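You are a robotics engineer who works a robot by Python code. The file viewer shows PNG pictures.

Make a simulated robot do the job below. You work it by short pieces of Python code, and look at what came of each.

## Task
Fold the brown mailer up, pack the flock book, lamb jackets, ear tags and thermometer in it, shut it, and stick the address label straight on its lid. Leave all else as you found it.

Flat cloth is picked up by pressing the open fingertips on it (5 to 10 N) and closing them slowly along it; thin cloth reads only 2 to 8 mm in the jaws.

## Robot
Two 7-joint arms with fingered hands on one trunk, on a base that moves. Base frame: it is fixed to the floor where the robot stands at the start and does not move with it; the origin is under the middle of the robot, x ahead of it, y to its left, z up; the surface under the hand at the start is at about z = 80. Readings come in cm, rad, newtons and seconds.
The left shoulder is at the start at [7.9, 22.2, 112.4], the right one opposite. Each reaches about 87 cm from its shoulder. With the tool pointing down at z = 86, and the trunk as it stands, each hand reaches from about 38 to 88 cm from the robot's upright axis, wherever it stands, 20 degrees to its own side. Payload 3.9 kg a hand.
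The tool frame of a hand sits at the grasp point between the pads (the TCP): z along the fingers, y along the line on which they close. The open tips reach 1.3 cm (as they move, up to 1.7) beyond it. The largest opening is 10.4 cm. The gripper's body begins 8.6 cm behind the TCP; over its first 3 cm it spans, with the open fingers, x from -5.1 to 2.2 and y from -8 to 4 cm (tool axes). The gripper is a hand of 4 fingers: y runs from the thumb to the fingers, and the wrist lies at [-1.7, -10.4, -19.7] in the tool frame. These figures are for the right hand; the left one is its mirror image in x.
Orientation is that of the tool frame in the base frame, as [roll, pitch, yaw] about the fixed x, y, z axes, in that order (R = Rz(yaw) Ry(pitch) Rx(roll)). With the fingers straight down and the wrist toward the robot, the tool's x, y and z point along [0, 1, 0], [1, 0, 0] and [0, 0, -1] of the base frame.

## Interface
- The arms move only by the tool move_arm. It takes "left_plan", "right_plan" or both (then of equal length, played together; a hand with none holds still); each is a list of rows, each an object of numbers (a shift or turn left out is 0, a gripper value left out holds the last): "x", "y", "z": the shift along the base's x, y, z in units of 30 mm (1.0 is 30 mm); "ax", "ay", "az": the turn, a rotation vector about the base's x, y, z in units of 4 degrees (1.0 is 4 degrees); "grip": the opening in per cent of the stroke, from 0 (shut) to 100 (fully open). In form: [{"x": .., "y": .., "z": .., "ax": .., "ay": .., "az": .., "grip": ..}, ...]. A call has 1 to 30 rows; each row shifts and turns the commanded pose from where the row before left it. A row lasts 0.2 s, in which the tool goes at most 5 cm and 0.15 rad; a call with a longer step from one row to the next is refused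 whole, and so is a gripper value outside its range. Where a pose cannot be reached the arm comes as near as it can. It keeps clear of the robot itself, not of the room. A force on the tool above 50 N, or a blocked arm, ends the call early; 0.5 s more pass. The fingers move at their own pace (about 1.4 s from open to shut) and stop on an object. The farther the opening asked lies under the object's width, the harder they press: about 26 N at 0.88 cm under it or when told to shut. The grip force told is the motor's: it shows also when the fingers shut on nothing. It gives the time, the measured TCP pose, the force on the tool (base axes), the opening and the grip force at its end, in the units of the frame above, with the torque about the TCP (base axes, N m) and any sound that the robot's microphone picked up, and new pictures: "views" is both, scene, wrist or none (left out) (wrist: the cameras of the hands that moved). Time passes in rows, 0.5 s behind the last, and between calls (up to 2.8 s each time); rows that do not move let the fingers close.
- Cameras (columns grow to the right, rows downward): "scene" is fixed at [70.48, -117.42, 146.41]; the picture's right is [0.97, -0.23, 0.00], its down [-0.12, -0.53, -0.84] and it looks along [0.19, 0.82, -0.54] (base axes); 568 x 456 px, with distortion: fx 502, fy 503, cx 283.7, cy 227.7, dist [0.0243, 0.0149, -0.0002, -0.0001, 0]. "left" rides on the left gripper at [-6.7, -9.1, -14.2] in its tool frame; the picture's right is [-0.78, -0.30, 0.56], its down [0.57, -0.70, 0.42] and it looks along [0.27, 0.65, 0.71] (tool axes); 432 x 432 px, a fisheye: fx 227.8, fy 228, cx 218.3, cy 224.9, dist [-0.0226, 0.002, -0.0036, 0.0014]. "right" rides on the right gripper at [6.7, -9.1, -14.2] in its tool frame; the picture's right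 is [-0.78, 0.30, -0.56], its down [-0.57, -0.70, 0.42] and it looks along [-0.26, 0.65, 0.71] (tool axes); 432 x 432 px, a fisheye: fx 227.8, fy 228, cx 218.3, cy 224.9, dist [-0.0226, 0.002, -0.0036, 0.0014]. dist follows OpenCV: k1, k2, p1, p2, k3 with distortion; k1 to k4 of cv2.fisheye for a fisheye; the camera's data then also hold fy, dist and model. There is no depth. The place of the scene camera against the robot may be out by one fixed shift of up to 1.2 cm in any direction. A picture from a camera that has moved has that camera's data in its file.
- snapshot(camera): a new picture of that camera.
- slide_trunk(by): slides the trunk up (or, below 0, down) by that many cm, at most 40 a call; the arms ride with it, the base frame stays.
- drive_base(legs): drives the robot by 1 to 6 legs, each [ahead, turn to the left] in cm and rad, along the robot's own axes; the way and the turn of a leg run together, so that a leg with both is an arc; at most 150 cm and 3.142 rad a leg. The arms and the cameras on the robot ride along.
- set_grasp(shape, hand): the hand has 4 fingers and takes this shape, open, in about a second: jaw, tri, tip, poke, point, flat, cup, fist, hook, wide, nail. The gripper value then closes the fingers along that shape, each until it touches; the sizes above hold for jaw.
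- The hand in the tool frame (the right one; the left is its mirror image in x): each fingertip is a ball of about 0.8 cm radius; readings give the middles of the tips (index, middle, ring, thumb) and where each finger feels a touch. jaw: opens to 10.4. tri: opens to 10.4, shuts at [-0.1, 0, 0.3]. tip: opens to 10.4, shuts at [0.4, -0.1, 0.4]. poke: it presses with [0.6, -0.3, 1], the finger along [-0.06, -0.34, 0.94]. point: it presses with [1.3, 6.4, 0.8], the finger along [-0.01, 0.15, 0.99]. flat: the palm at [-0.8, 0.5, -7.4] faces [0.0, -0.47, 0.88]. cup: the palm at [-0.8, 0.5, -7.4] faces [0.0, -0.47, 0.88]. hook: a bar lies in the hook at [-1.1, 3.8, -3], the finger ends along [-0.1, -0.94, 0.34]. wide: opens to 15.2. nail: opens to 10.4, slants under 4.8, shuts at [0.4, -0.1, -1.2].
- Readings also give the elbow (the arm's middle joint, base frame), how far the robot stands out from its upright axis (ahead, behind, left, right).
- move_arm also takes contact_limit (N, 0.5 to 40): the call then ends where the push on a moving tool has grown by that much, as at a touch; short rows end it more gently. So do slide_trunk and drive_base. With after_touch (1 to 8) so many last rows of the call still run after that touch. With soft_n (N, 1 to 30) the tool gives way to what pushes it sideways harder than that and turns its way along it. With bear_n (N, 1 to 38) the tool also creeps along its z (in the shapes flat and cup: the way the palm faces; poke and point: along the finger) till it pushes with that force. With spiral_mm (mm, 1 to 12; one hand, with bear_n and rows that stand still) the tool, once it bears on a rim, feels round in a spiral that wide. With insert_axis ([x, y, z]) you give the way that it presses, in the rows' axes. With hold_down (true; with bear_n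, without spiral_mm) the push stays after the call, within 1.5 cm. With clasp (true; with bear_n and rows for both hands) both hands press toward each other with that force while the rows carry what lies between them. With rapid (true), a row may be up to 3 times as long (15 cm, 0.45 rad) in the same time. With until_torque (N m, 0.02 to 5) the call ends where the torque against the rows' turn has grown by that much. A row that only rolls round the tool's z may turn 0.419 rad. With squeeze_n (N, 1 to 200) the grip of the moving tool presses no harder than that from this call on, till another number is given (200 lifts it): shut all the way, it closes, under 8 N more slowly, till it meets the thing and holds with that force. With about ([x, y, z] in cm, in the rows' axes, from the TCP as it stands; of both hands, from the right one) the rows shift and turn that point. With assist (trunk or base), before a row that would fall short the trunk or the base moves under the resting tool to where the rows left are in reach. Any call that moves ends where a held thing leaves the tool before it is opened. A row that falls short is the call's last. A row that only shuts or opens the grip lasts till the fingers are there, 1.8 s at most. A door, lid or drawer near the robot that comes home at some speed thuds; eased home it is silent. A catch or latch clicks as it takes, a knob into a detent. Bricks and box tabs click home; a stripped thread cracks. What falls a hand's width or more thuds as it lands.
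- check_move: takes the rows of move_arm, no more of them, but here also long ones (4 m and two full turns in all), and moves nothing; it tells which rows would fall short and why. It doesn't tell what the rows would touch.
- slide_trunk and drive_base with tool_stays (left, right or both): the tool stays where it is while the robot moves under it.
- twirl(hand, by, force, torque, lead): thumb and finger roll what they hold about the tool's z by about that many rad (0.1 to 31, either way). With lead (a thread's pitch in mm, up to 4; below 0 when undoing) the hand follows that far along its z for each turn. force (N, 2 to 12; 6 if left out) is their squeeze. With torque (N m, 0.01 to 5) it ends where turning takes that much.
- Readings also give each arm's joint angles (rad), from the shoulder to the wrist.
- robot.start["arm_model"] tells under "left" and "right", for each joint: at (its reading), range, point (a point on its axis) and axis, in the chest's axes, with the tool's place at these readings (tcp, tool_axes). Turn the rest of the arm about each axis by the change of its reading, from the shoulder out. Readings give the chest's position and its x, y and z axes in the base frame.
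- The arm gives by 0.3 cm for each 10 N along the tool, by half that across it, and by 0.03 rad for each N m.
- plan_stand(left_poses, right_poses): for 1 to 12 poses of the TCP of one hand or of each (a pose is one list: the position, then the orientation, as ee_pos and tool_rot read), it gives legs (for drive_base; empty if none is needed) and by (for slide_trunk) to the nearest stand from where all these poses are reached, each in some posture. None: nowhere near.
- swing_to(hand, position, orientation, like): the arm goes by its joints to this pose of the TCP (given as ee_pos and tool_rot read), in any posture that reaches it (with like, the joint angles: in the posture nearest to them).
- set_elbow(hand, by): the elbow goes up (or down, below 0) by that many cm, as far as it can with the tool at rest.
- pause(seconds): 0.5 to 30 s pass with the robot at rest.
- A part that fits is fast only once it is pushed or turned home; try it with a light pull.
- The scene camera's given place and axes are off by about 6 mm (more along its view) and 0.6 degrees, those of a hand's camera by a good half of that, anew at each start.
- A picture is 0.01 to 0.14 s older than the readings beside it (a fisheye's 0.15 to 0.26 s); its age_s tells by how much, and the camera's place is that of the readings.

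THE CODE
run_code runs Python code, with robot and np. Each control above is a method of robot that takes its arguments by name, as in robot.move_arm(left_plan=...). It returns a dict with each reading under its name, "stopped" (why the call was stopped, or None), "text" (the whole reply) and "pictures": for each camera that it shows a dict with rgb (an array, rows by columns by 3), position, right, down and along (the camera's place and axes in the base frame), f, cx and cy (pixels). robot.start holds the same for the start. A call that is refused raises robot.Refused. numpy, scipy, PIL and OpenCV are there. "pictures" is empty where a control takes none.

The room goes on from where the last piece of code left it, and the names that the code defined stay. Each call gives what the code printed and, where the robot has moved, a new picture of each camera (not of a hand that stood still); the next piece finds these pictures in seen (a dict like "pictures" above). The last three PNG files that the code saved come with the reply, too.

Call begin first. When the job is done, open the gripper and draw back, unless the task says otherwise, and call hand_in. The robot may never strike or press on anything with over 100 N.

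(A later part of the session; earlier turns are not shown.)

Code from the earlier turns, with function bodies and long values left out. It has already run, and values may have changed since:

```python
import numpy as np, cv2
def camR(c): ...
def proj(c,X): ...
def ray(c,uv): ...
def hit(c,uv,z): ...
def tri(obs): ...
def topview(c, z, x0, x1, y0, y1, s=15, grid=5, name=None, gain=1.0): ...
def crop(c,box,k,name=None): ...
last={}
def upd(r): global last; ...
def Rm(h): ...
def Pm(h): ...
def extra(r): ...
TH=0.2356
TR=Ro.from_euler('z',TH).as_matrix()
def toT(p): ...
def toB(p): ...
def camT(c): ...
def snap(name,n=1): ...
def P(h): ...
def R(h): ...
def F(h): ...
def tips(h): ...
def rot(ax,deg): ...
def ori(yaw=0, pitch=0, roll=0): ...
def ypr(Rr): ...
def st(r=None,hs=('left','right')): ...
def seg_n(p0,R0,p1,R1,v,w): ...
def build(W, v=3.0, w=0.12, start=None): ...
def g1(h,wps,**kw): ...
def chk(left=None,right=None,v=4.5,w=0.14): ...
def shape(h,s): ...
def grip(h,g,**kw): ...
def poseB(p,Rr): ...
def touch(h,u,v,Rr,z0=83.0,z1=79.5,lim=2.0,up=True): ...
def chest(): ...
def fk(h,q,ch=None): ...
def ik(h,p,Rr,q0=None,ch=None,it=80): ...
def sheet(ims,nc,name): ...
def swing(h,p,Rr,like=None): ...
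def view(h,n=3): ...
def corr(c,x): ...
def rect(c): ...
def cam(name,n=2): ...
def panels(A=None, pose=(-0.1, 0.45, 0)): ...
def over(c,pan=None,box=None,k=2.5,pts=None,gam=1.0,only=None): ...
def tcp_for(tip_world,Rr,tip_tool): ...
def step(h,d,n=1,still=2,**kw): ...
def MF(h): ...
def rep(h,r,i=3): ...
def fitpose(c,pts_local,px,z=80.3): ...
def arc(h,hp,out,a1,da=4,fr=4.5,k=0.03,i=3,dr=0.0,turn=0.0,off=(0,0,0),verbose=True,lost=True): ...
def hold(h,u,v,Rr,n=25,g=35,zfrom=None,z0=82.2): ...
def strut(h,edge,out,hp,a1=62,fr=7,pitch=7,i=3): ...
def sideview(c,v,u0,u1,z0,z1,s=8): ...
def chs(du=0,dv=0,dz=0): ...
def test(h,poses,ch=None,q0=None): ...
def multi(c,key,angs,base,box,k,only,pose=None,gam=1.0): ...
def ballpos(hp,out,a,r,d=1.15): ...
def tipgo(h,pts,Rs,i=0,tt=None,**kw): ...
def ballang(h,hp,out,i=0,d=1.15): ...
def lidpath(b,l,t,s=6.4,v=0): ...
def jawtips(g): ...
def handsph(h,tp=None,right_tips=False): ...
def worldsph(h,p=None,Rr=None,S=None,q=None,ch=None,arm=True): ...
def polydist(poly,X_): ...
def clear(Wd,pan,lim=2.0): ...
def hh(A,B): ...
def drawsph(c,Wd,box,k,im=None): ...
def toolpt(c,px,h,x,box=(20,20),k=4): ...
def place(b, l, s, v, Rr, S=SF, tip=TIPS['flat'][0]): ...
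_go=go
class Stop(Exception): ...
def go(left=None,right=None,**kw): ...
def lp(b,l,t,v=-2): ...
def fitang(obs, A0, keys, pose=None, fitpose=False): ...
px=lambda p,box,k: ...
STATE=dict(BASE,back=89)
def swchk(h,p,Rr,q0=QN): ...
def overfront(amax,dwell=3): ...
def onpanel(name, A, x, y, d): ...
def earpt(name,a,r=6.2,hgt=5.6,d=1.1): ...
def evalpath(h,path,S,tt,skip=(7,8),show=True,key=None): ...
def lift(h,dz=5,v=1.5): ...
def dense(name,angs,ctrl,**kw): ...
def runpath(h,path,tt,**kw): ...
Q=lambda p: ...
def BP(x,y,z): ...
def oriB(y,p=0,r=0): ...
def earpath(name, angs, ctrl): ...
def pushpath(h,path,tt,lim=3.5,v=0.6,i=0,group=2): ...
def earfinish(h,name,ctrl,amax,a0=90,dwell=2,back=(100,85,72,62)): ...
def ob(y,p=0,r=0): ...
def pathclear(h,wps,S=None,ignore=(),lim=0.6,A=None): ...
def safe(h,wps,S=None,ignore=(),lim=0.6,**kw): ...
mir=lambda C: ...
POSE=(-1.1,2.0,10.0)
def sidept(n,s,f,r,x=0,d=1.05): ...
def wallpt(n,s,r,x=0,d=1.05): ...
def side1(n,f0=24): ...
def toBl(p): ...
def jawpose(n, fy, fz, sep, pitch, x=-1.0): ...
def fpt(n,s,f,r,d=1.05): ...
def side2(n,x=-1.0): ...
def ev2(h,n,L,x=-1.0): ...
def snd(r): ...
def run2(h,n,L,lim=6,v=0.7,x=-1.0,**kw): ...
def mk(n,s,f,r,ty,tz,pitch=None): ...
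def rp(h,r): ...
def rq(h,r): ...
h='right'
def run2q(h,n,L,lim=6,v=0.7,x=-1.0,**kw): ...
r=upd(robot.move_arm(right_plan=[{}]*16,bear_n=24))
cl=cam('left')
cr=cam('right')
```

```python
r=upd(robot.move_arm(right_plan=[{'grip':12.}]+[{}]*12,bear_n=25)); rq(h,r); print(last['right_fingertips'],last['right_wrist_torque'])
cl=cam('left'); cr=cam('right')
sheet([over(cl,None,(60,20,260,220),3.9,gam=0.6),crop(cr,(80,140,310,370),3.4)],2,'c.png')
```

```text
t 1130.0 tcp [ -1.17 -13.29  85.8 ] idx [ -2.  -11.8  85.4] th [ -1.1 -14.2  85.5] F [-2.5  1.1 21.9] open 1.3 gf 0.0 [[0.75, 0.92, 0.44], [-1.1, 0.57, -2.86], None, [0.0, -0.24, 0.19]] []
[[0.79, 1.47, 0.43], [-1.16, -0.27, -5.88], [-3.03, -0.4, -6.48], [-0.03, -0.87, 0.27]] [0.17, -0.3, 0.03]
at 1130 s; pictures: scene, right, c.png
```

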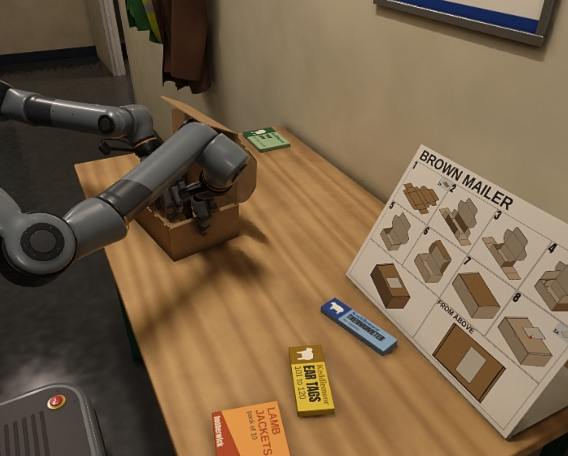

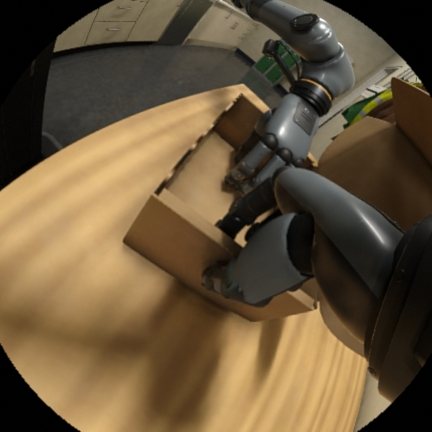

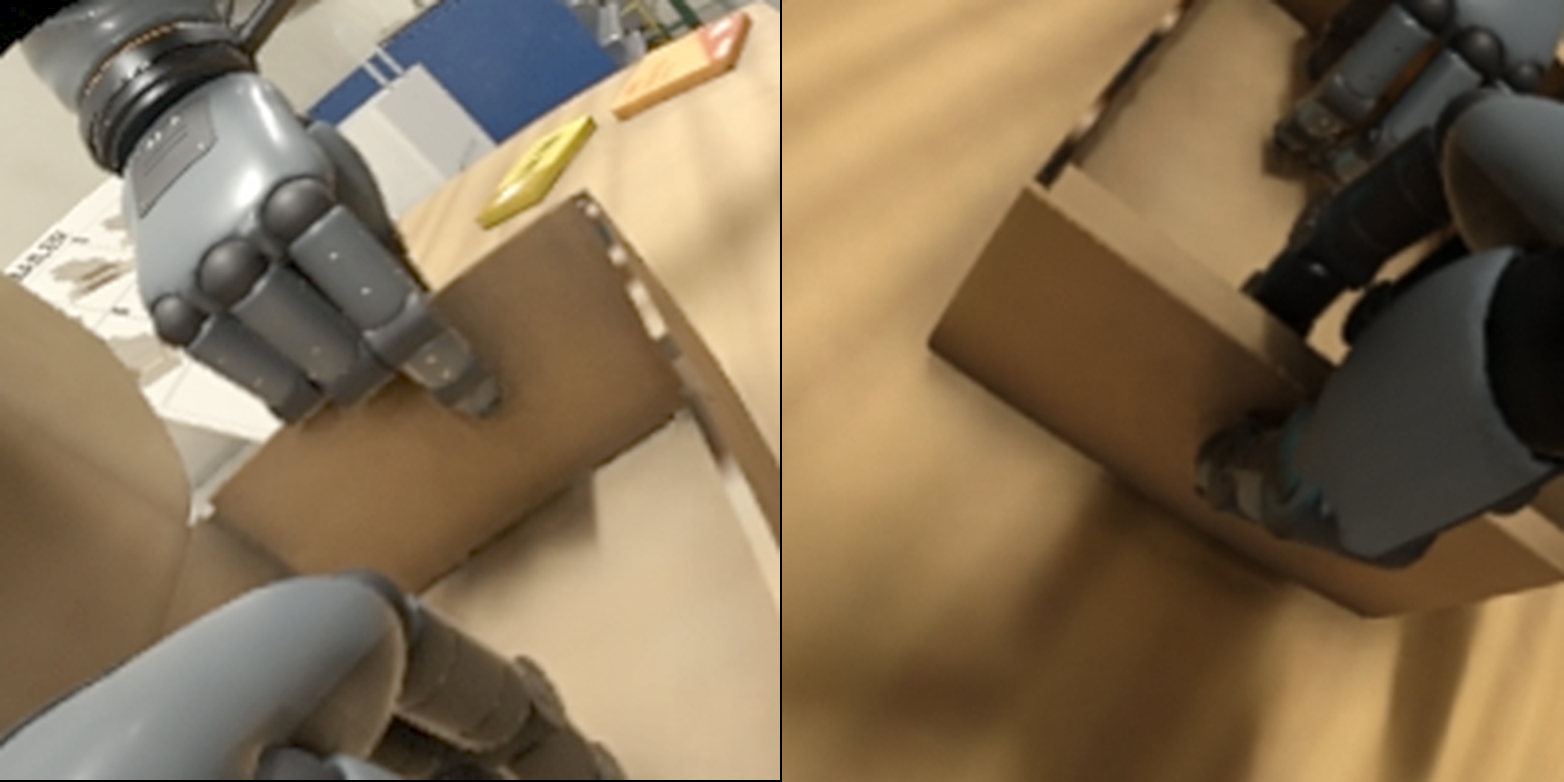

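```python
def rowB(dx=0,dy=0,dz=0,**k):
    d=TR@rot('z',POSE[2])@np.array([dx,dy,dz])/3.0
    return dict(x=float(d[0]),y=float(d[1]),z=float(d[2]),**k)
r=upd(robot.move_arm(right_plan=[rowB(0.04,0.06)]*5+[{}]*8,bear_n=30)); rq(h,r); print(last['right_fingertips'],last['right_wrist_torque'])
cl=cam('left'); cr=cam('right')
sheet([over(cl,None,(60,20,260,220),3.9,gam=0.6),crop(cr,(80,140,310,370),3.4)],2,'c.png')
```

```text
t 1133.1 tcp [ -0.92 -12.94  85.66] idx [ -1.7 -11.5  85.2] th [ -0.9 -14.1  85.4] F [-4.8  0.  28.7] open 1.3 gf 0.2 [None, [-1.12, 0.34, -3.06], None, [0.04, -0.39, 0.31]] []
[[0.79, 1.47, 0.43], [-1.07, -0.29, -5.87], [-2.97, -0.57, -5.89], [-0.04, -1.2, 0.27]] [0.2, -0.41, 0.01]
at 1133 s; pictures: scene, right, c.png
```

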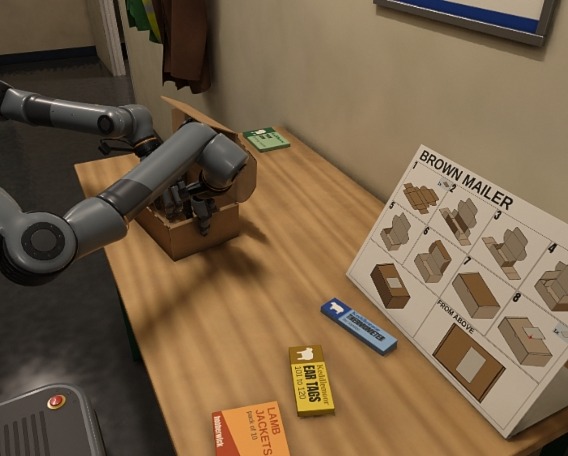

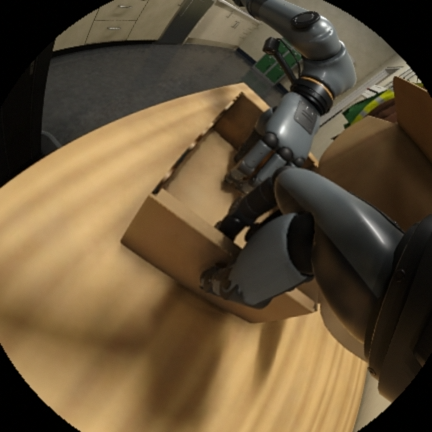

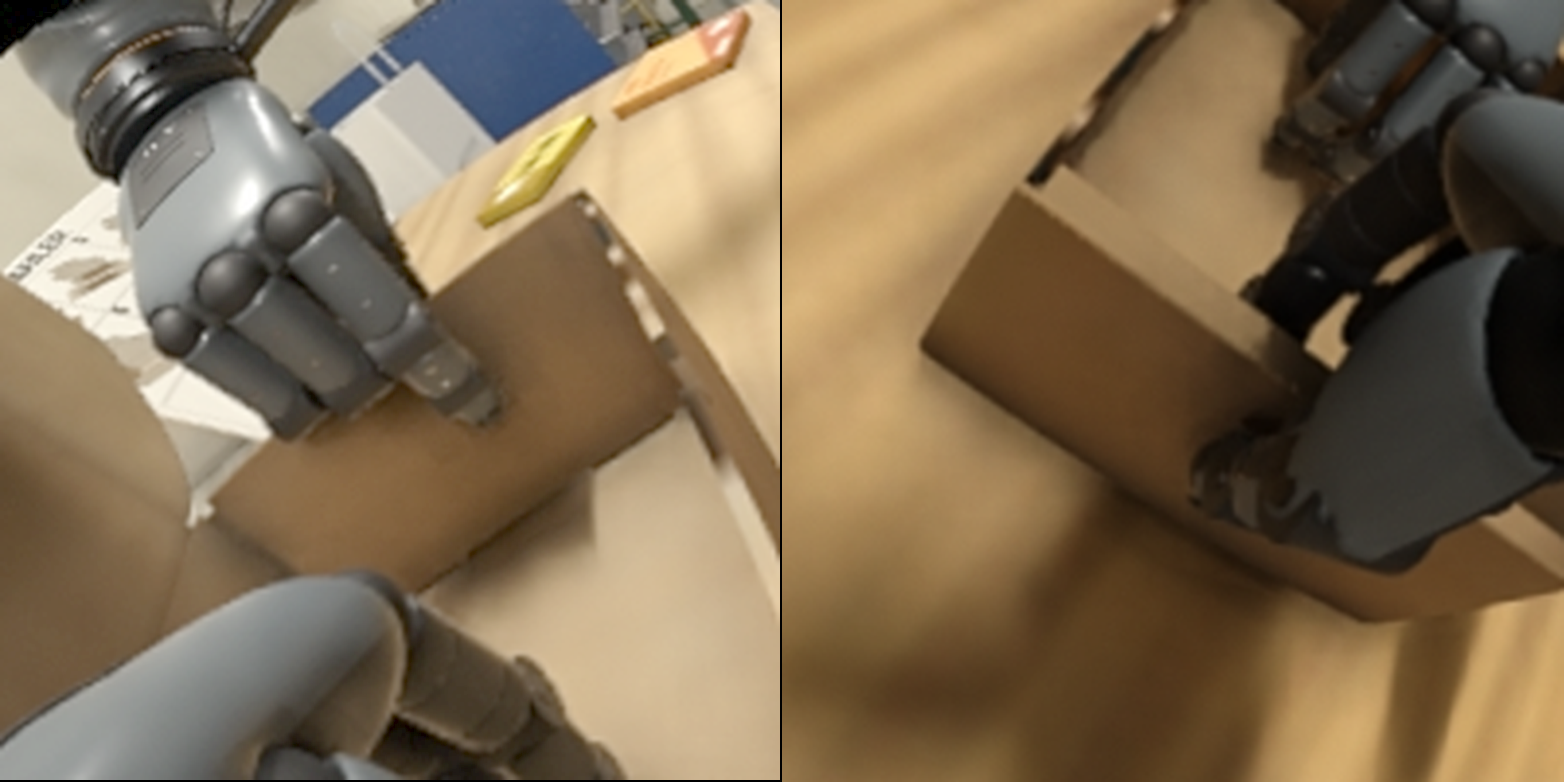

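```python
r=upd(robot.move_arm(right_plan=[{'grip':22.}]+[{}]*6,bear_n=20)); rq(h,r)
r=upd(robot.move_arm(right_plan=[{}]*7,bear_n=10)); rq(h,r)
r=upd(robot.move_arm(right_plan=[{}]*7,bear_n=4)); rq(h,r)
cl=cam('left',4); cr=cam('right')
sheet([over(cl,None,(60,20,260,220),3.9,gam=0.6),crop(cr,(80,140,310,370),3.4)],2,'c.png')
```

```text
t 1135.4 tcp [ -0.77 -13.33  86.7 ] idx [ -1.6 -11.5  86.3] th [ -0.8 -15.3  86.4] F [-0.2 -5.5 18.6] open 2.41 gf 0.1 [None, [-1.09, 0.78, -2.08], None, None] []
t 1137.3 tcp [ -0.84 -13.39  86.52] idx [ -1.7 -11.6  86.1] th [ -0.8 -15.4  86.2] F [ 0.6 -1.4  8.6] open 2.41 gf 0.1 [None, [-1.06, 0.62, -2.24], None, None] []
t 1139.1 tcp [ -0.91 -13.24  86.69] idx [ -1.7 -11.3  86.2] th [ -0.9 -15.3  86.4] F [ 1.5 -0.3  3.8] open 2.08 gf 0.1 [[0.82, 1.26, 0.57], [-1.11, 0.56, -2.2], None, None] []
at 1139 s; pictures: scene, right, c.png
```

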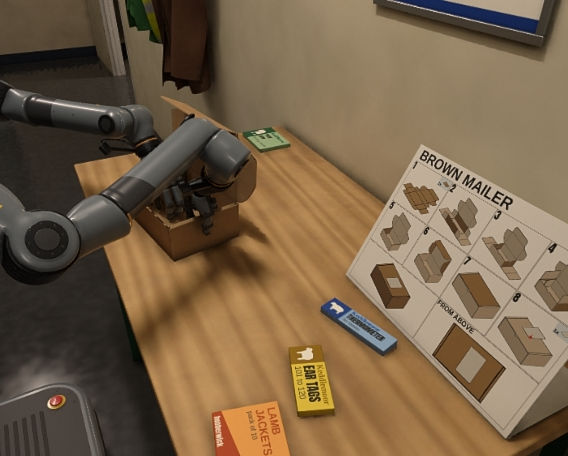

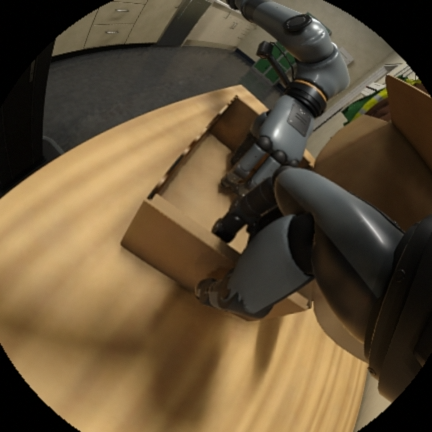

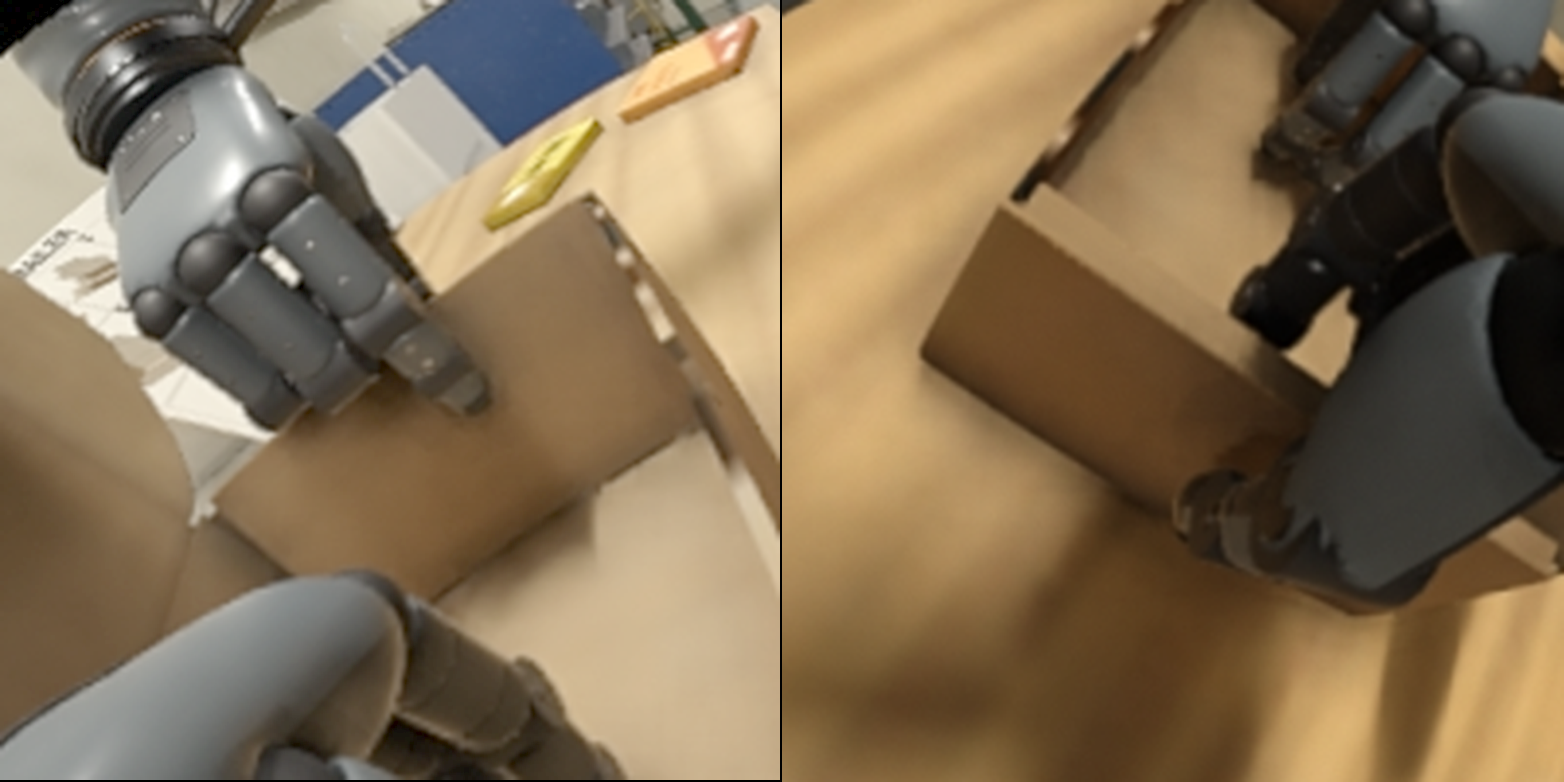

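```python
r=upd(robot.move_arm(right_plan=[{}]*8,bear_n=13)); rq(h,r)
ims=[]
for sq in (7,11,15,20,26):
    r=upd(robot.move_arm(right_plan=[{'grip':0.}]+[{}]*6,bear_n=14,squeeze_n=sq)); rq(h,r)
    cl=cam('left',2); ims.append(over(cl,None,(150,105,250,185),5,gam=0.6))
    if 'click' in r['text']: break
sheet(ims,3,'c.png')
```

```text
t 1141.2 tcp [ -0.92 -13.3   86.4 ] idx [ -1.7 -11.6  86. ] th [ -0.9 -15.3  86.1] F [-0.4 -1.5 14.1] open 2.36 gf 0.1 [None, [-1.11, 0.46, -2.28], None, None] []
t 1144.1 tcp [ -0.78 -13.06  85.89] idx [ -1.6 -11.4  85.5] th [ -0.8 -14.   85.7] F [-1.   0.4 14.2] open 1.39 gf 6.9 [[0.78, 0.96, 0.38], [-1.08, 0.36, -2.9], None, [0.06, -0.3, 0.2]] []
t 1146.0 tcp [ -0.77 -13.05  85.87] idx [ -1.6 -11.5  85.5] th [ -0.8 -14.   85.7] F [ 0.   1.3 14.4] open 1.47 gf 11.6 [[0.85, 1.03, 0.39], [-1.11, 0.42, -2.92], None, [-0.03, -0.34, 0.23]] []
t 1147.6 tcp [ -0.78 -13.05  85.87] idx [ -1.5 -11.6  85.6] th [ -0.8 -14.   85.7] F [-0.6 -0.4 13.8] open 1.38 gf 14.6 [[0.81, 0.91, 0.27], [-1.16, 0.43, -2.91], None, [0.03, -0.34, 0.16]] []
t 1149.3 tcp [ -0.78 -13.06  85.85] idx [ -1.6 -11.8  85.6] th [ -0.8 -13.9  85.6] F [-0.8  1.  14.4] open 1.25 gf 20.1 [[0.77, 0.79, 0.3], [-1.12, 0.35, -3.03], None, [0.0, -0.32, 0.15]] []
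t 1150.9 tcp [ -0.78 -13.06  85.84] idx [ -1.6 -12.   85.6] th [ -0.8 -13.9  85.6] F [-0.5  0.9 16.1] open 1.21 gf 25.6 [[0.82, 0.58, 0.15], [-1.04, 0.48, -2.95], None, [0.01, -0.33, 0.14]] []
at 1151 s; pictures: scene, right, c.png
```

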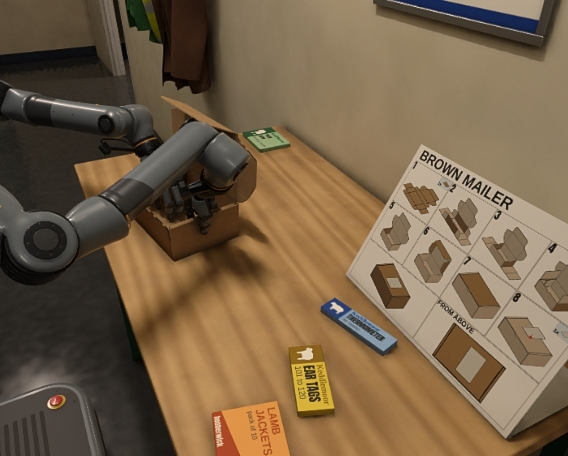

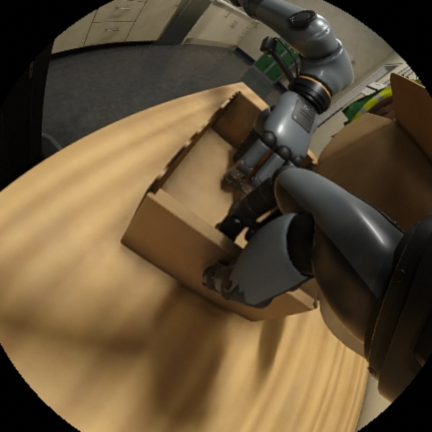

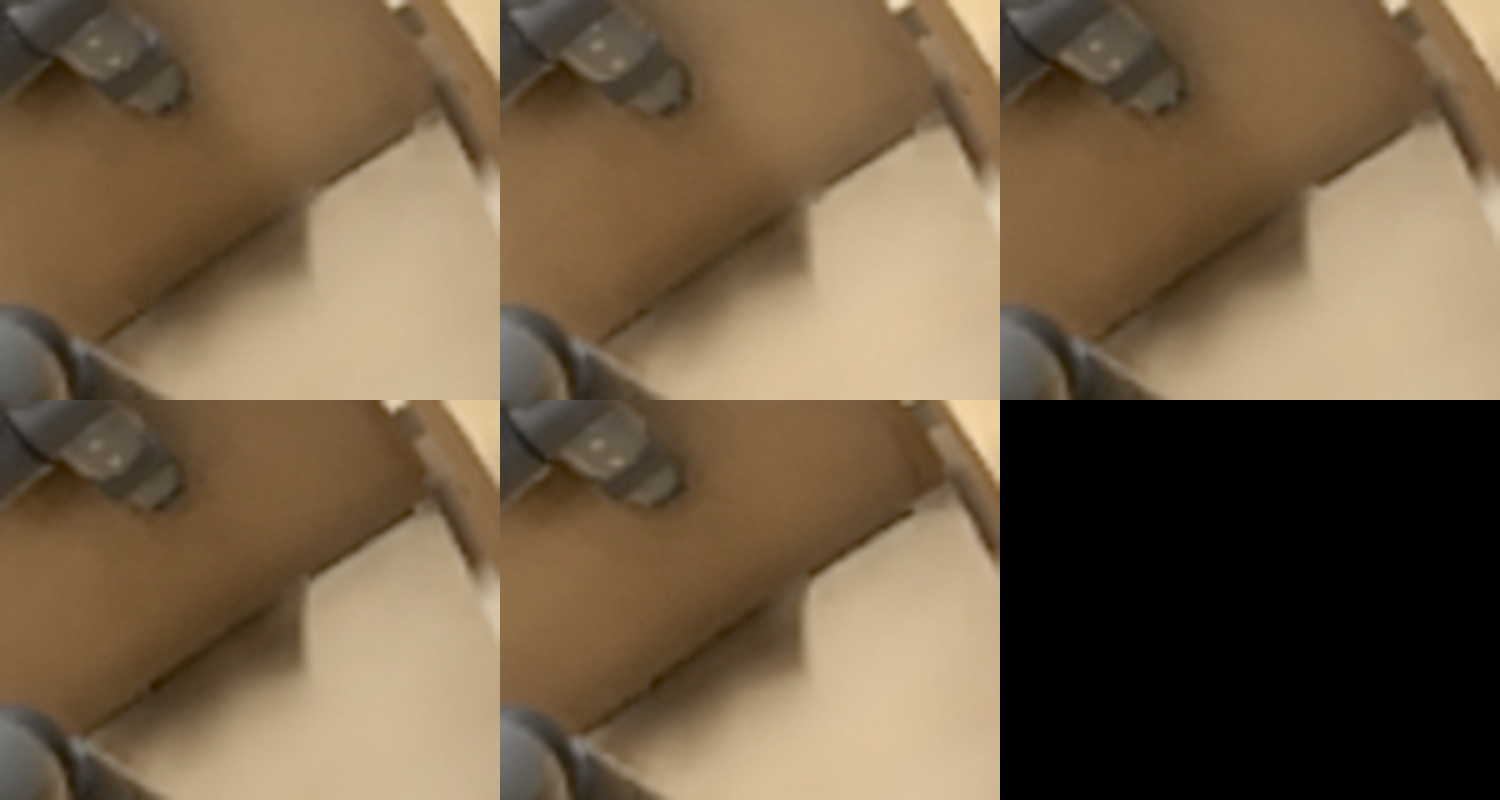

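```python
r=upd(robot.move_arm(right_plan=[{'grip':0.}]+[{}]*6,bear_n=2,squeeze_n=18)); rq(h,r)
p=toBl(P(h))
r=_go(right=[(BP(p[0],p[1],p[2]+0.25),ob(90,-10))],v=0.2,w=0.03,quiet=True); rq(h,r)
ims=[]
cl=cam('left',2); ims.append(over(cl,None,(150,105,250,185),5,gam=0.6))
r=upd(robot.move_arm(right_plan=[{}]*8,bear_n=14)); rq(h,r)
cl=cam('left',2); ims.append(over(cl,None,(150,105,250,185),5,gam=0.6))
r=upd(robot.move_arm(right_plan=[{'grip':0.}]+[{}]*10,bear_n=30,squeeze_n=5)); rq(h,r)
cl=cam('left',2); ims.append(over(cl,None,(150,105,250,185),5,gam=0.6))
sheet(ims,3,'c.png')
```

```text
t 1152.8 tcp [ -0.81 -13.09  85.92] idx [ -1.6 -11.9  85.6] th [ -0.8 -13.8  85.8] F [0.9 0.6 2.5] open 1.16 gf 18.2 [[0.87, 0.76, 0.26], [-1.12, 0.47, -2.84], None, [-0.14, -0.18, 0.2]] []
t 1154.5 tcp [ -0.96 -13.17  85.91] idx [ -1.7 -12.   85.4] th [ -0.9 -13.9  85.9] F [ 2.1  2.4 -0.8] open 1.15 gf 18.6 [[0.84, 0.75, 0.33], None, None, [-0.12, -0.18, 0.18]] []
t 1156.6 tcp [ -0.95 -13.13  85.78] idx [ -1.7 -12.   85.5] th [ -0.9 -13.8  85.7] F [ 1.5  1.5 14.2] open 1.27 gf 17.9 [[0.79, 0.78, 0.29], [-1.02, 0.01, -3.05], None, [-0.06, -0.29, 0.04]] []
t 1159.0 tcp [ -0.82 -13.02  85.2 ] idx [ -1.6 -11.9  84.7] th [ -0.8 -14.1  85.1] F [-2.9  8.4 29.3] open 1.42 gf 4.8 [[0.79, 0.58, 0.37], [-1.11, -0.44, -3.39], None, [0.03, -0.54, 0.09]] ['heard: click, click']
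at 1159 s; pictures: scene, right, c.png
```

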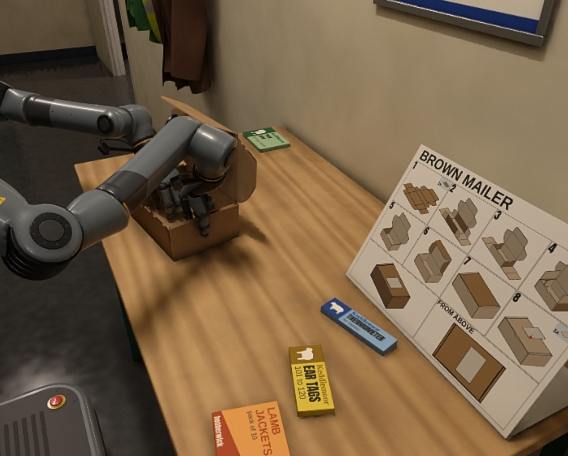

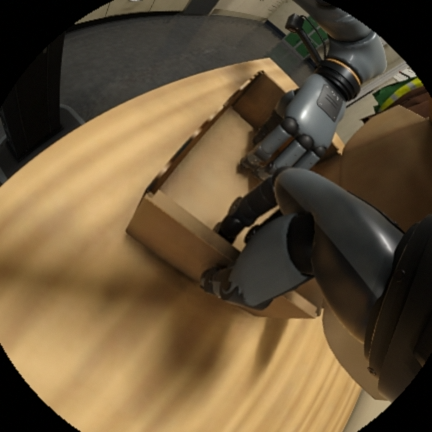

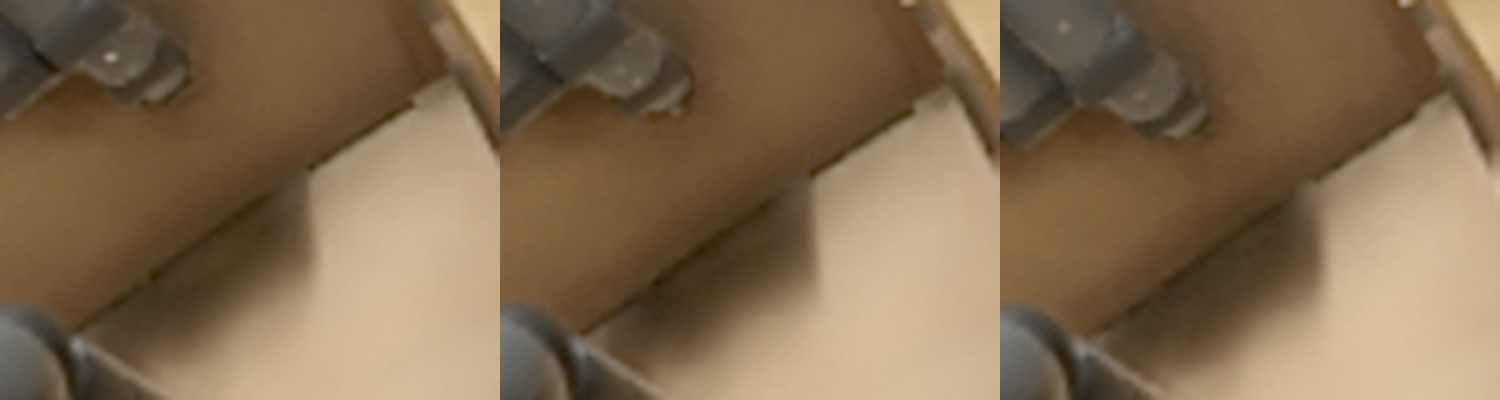

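```python
r=upd(robot.move_arm(right_plan=[{}]*12,bear_n=24)); rq(h,r)
r=upd(robot.move_arm(right_plan=[{}]*8,bear_n=4)); rq(h,r)
r=upd(robot.move_arm(right_plan=[{'grip':45.}]+[{}]*2,squeeze_n=200)); rq(h,r)
p=toBl(P(h))
r=_go(right=[(BP(p[0],p[1],p[2]+1),None),(BP(-1,-14,88),ob(90,0))],v=0.5,quiet=True); rq(h,r)
lift('right',6,v=1.0)
STATE.update(sR=90,rR=180,efR=90,ebR=90)
cs=cam('scene',4); cl=cam('left',2); cr=cam('right',2)
sheet([over(cl,None,(60,20,280,240),3.5,gam=0.6),crop(cr,(0,0,432,432),1.8)],2,'c.png')
over(cs,panels(STATE,POSE),(110,80,310,300),4.2).save('a.png')
```

```text
t 1161.9 tcp [ -0.85 -13.05  85.25] idx [ -1.6 -11.9  84.7] th [ -0.7 -14.2  85.2] F [-0.   7.7 22.8] open 1.42 gf 4.8 [[0.77, 0.64, 0.41], [-1.12, -0.27, -3.43], None, [0.0, -0.44, 0.06]] []
t 1164.0 tcp [ -0.97 -13.27  85.72] idx [ -1.8 -11.9  85.2] th [ -1.  -14.3  85.5] F [1.6 3.1 4.9] open 1.17 gf 5.0 [[0.77, 0.8, 0.46], [-1.12, -0.02, -3.15], None, [0.01, -0.3, 0.07]] []
t 1166.5 tcp [ -0.93 -13.2   86.46] idx [ -1.9 -10.2  85.5] th [ -0.9 -16.3  86.7] F [-0.9 -3.  15.3] open 4.74 gf 0.1 [None, [-1.06, 0.31, -2.24], None, None] []
t 1167.9 tcp [ -0.98 -14.25  87.07] idx [ -2.  -11.2  86.7] th [ -1.  -17.4  86.8] F [-0.2  0.2  0.1] open 4.74 gf 0.1 None []
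at 1170 s; pictures: scene, right, c.png, a.png
```

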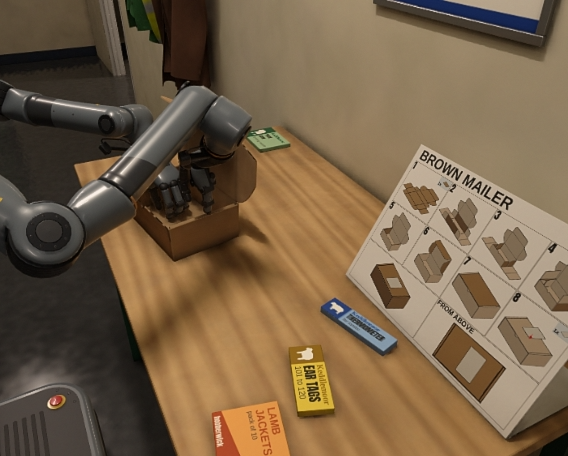

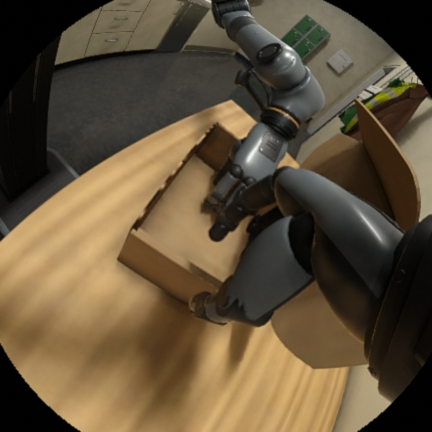

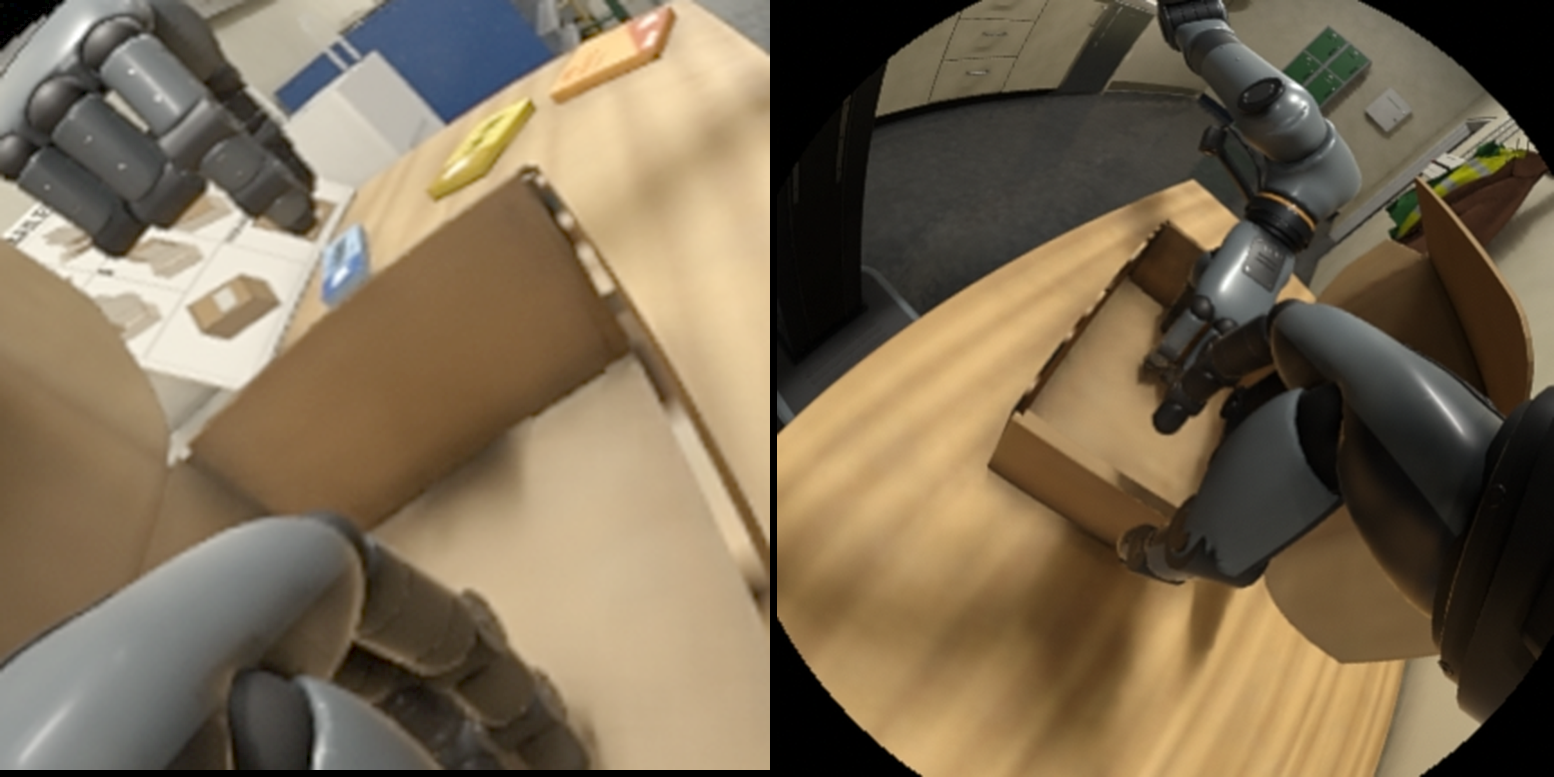

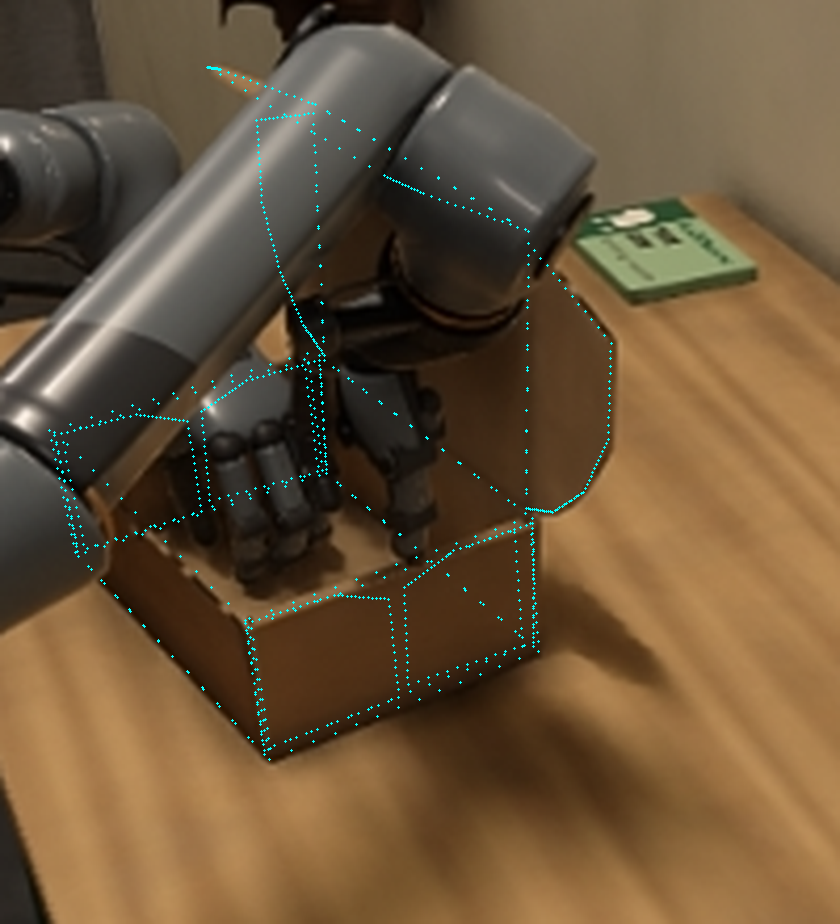

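```python
POSE=(-1.05,1.65,10.0)
r=_go(left=[(P('left')+[0,0,0.6],None)],v=0.4,quiet=True)
lift('left',2)
wl=[(BP(-1.5,6.2,93),ob(-85,0)),(BP(-3,24,96),ob(-80,0)),((-8,32,100),ori(-40,0)),((-8,34,102),ori(0,0))]
wr=[(BP(-3,-26,96),ob(80,0)),((-5,-38,98),ori(45,0)),((-6,-45,98),ori(0,0))]
print(pathclear('right',wr)); 
safe('right',wr,v=3.0)
print(pathclear('left',wl,ignore=('floor',)))
safe('left',wl,ignore=('floor','table'),lim=0.3,v=2.5)
shape('right','jaw'); st()
cs=cam('scene',4); cl=cam('left',2); cr=cam('right',2)
crop(cs,(110,80,310,300),4.2,'a.png')
sheet([crop(cl,(0,0,432,432),1.8),crop(cr,(0,0,432,432),1.8)],2,'c.png')
```

```text
(np.True_, {}, 12.3, np.float64(0.0))
(np.True_, {'rL': (1.2, 31, 0), 'tuck': (1.2, 52, 4)}, 32.1, np.float64(0.0))
  left [ -8.01  33.99 101.99] ypr [-0.1  0.2 -0.3] F [0.8 0.  0. ] open 3.75 gf 0.0 jaw
  right [ -6.07 -45.02  98.2 ] ypr [ 0.1 -0.1  0.2] F [0.7 0.3 0.2] open 9.4 gf 0.0 jaw
at 1183 s; pictures: scene, right, left, a.png, c.png
```

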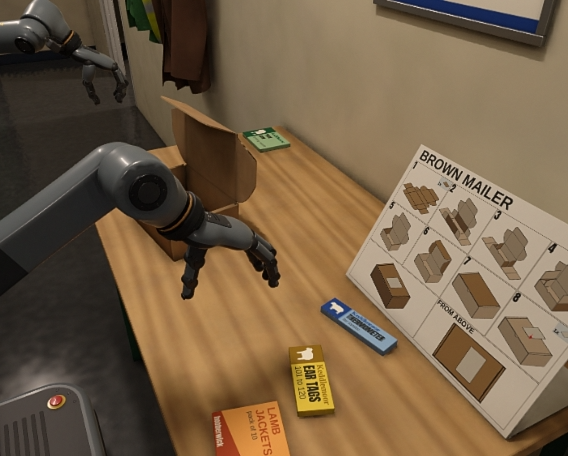

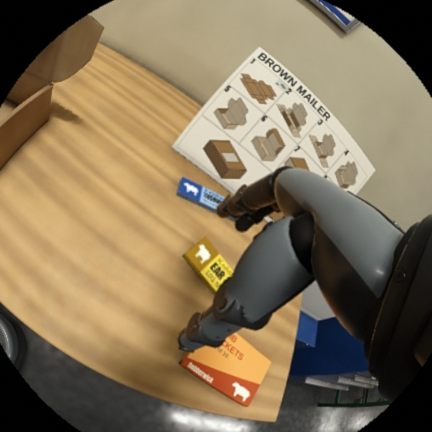

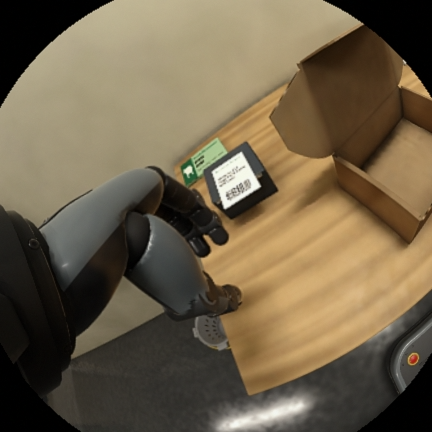

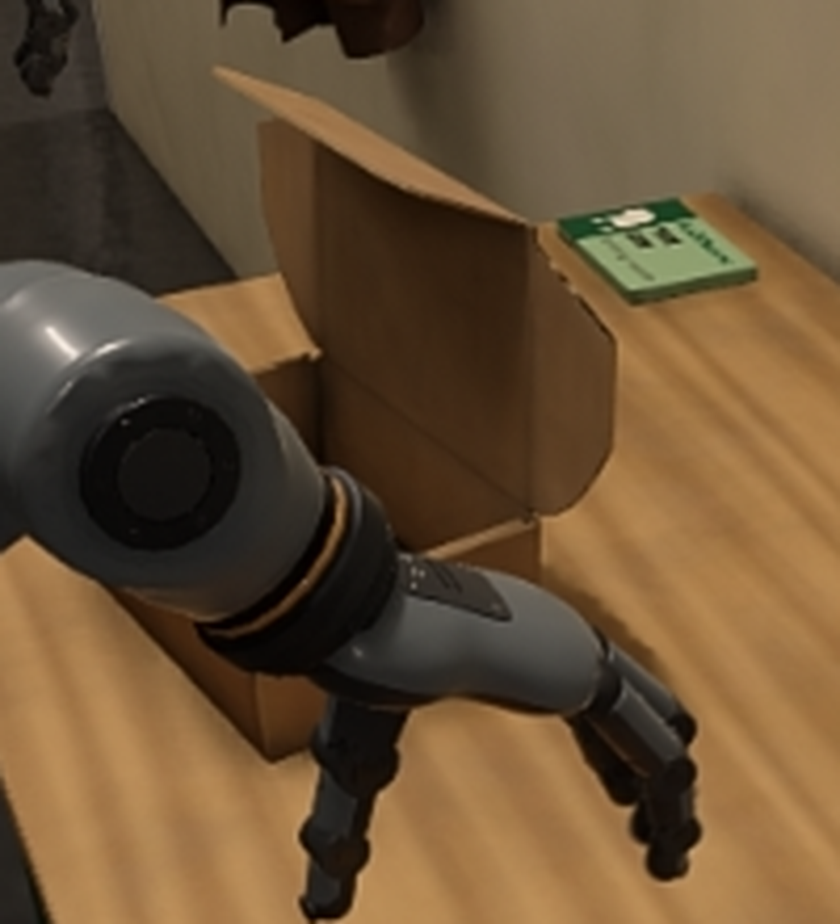

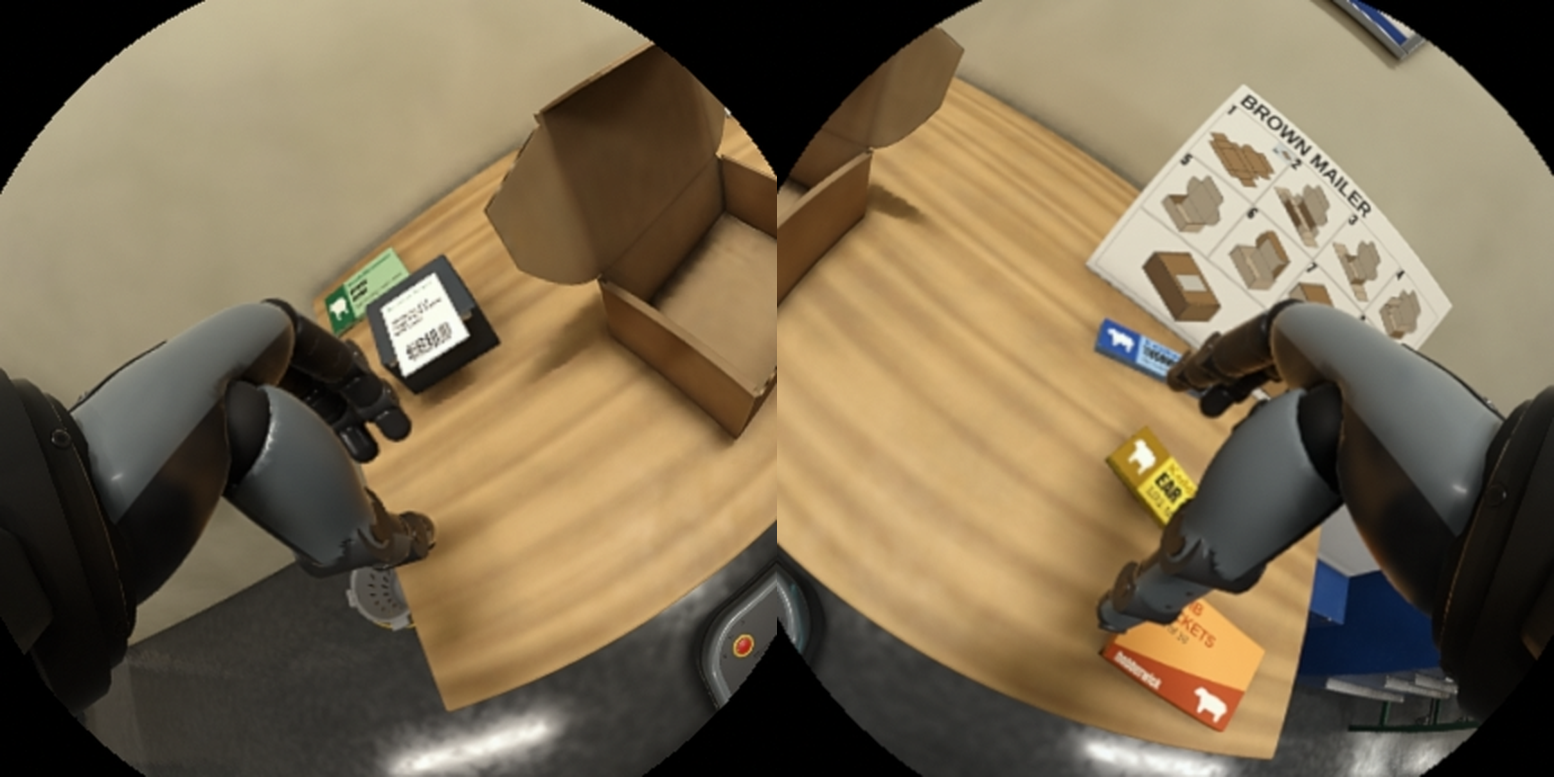

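```python
pts=[px(p,(110,80,310,300),4.2) for p in [(558,215),(681,200),(756,266),(635,291)]]
for z in (81.2,81.5,81.8):
    Q=hit(cs,pts,z); print(z,Q.mean(0),np.linalg.norm(Q-np.roll(Q,-1,0),axis=1)); 
print(Q)
topview(cs,81.5,25,55,20,52,s=25,name='a.png')
def robT(): 
    x,y,t=last['robot x, y, heading']; return toT([x,y,0])[:2],np.degrees(t-TH)
print(robT())
for du,dv in ((20,0),(22,8),(24,12),(26,16)):
    print(du,dv)
    for yaw in (0,-30,-60,-90):
        q,e1,e2=ik('left',(40,37,82),ori(yaw,0),ch=chs(du,dv,0)); print('  ',yaw,q.round(1),round(e1,1),round(e2,1))
```

```text
81.2 [38.41 37.12 81.2 ] [10.17 14.2   9.99 15.77]
81.5 [38.12 36.49 81.5 ] [10.12 14.13  9.94 15.7 ]
81.8 [37.83 35.86 81.8 ] [10.07 14.07  9.9  15.63]
[[33.12 44.13 81.8 ]
 [43.05 42.43 81.8 ]
 [42.52 28.37 81.8 ]
 [32.63 28.51 81.8 ]]
(array([-55.05,   0.02]), np.float64(1.6272001381715384))
20 0
   0 [ 0.9  0.6 -0.8  0.7  1.  -0.7  0.2] 0.0 0.0
   -30 [ 1.1  0.4 -0.7  0.1  1.6 -0.8 -1. ] 3.0 1.0
   -60 [ 1.1  0.5 -0.6  0.3  1.6 -1.2 -1.4] 8.0 2.1
   -90 [ 1.   0.6 -0.7  0.6  1.6 -1.5 -1.7] 11.7 5.5
22 8
   0 [ 0.8  0.6 -0.8  1.   0.7 -0.8  0.6] 0.0 0.0
   -30 [ 0.9  0.6 -0.7  0.8  1.3 -0.8 -0.5] 0.0 0.0
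   -60 [ 1.2  0.4 -0.6  0.1  1.6 -1.1 -1.5] 2.6 1.8
   -90 [ 1.   0.5 -0.7  0.6  1.6 -1.4 -1.6] 7.8 3.1
24 12
   0 [ 0.7  0.6 -0.9  1.2  0.6 -0.8  0.7] 0.0 0.0
   -30 [ 0.8  0.7 -0.8  1.1  1.1 -0.8 -0.2] 0.0 0.0
   -60 [ 1.   0.4 -0.7  0.4  1.6 -1.1 -1.2] 0.3 0.2
   -90 [ 1.   0.5 -0.7  0.6  1.6 -1.4 -1.6] 5.0 1.9
26 16
   0 [ 0.7  0.6 -0.9  1.3  0.5 -0.9  0.8] 0.0 0.0
   -30 [ 0.7  0.7 -0.9  1.2  1.  -0.8  0. ] 0.0 0.0
   -60 [ 0.9  0.5 -0.7  0.9  1.4 -1.  -0.9] 0.0 0.0
   -90 [ 1.   0.5 -0.7  0.6  1.6 -1.3 -1.5] 2.5 1.2
at 1183 s; pictures: a.png
```

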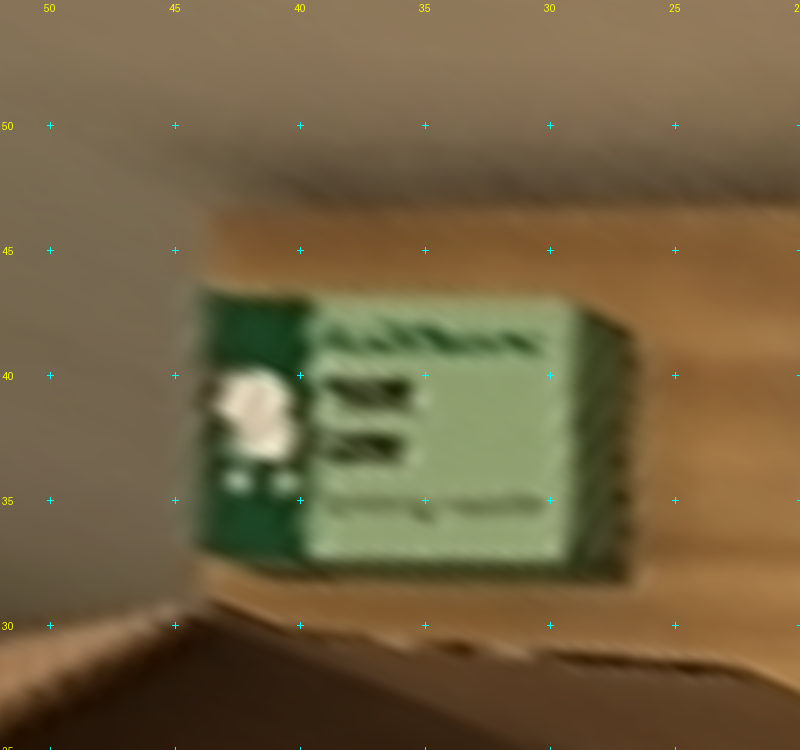

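```python
safe('right',[((-16,-48,100),ori(0,0))],v=3.0)
def drive(legs,**kw):
    r=upd(robot.drive_base(legs=legs,**kw)); print('drive',r['stopped'],robT()); return r
r=drive([[22,0]],contact_limit=8)
st()
if not r['stopped']:
    safe('left',[((30,36,98),ori(0,0),100)],v=3.0)
cl=cam('left',3); cr=cam('right',3)
sheet([crop(cl,(0,0,432,432),1.8),crop(cr,(0,0,432,432),1.8)],2,'c.png')
topview(cl,81.2,24,52,22,50,s=28,name='a.png');
```

```text
drive None (array([-32.53,   0.7 ]), np.float64(1.7417916971977032))
  left [ 14.19  34.91 101.93] ypr [ 0.1  0.2 -0.5] F [0.  0.1 0. ] open 3.75 gf 0.0 jaw
  right [  6.22 -47.18 100.04] ypr [ 0.4  0.  -0.4] F [-0.  -0.9  0.4] open 9.55 gf 0.0 jaw
at 1193 s; pictures: scene, right, left, c.png, a.png
```

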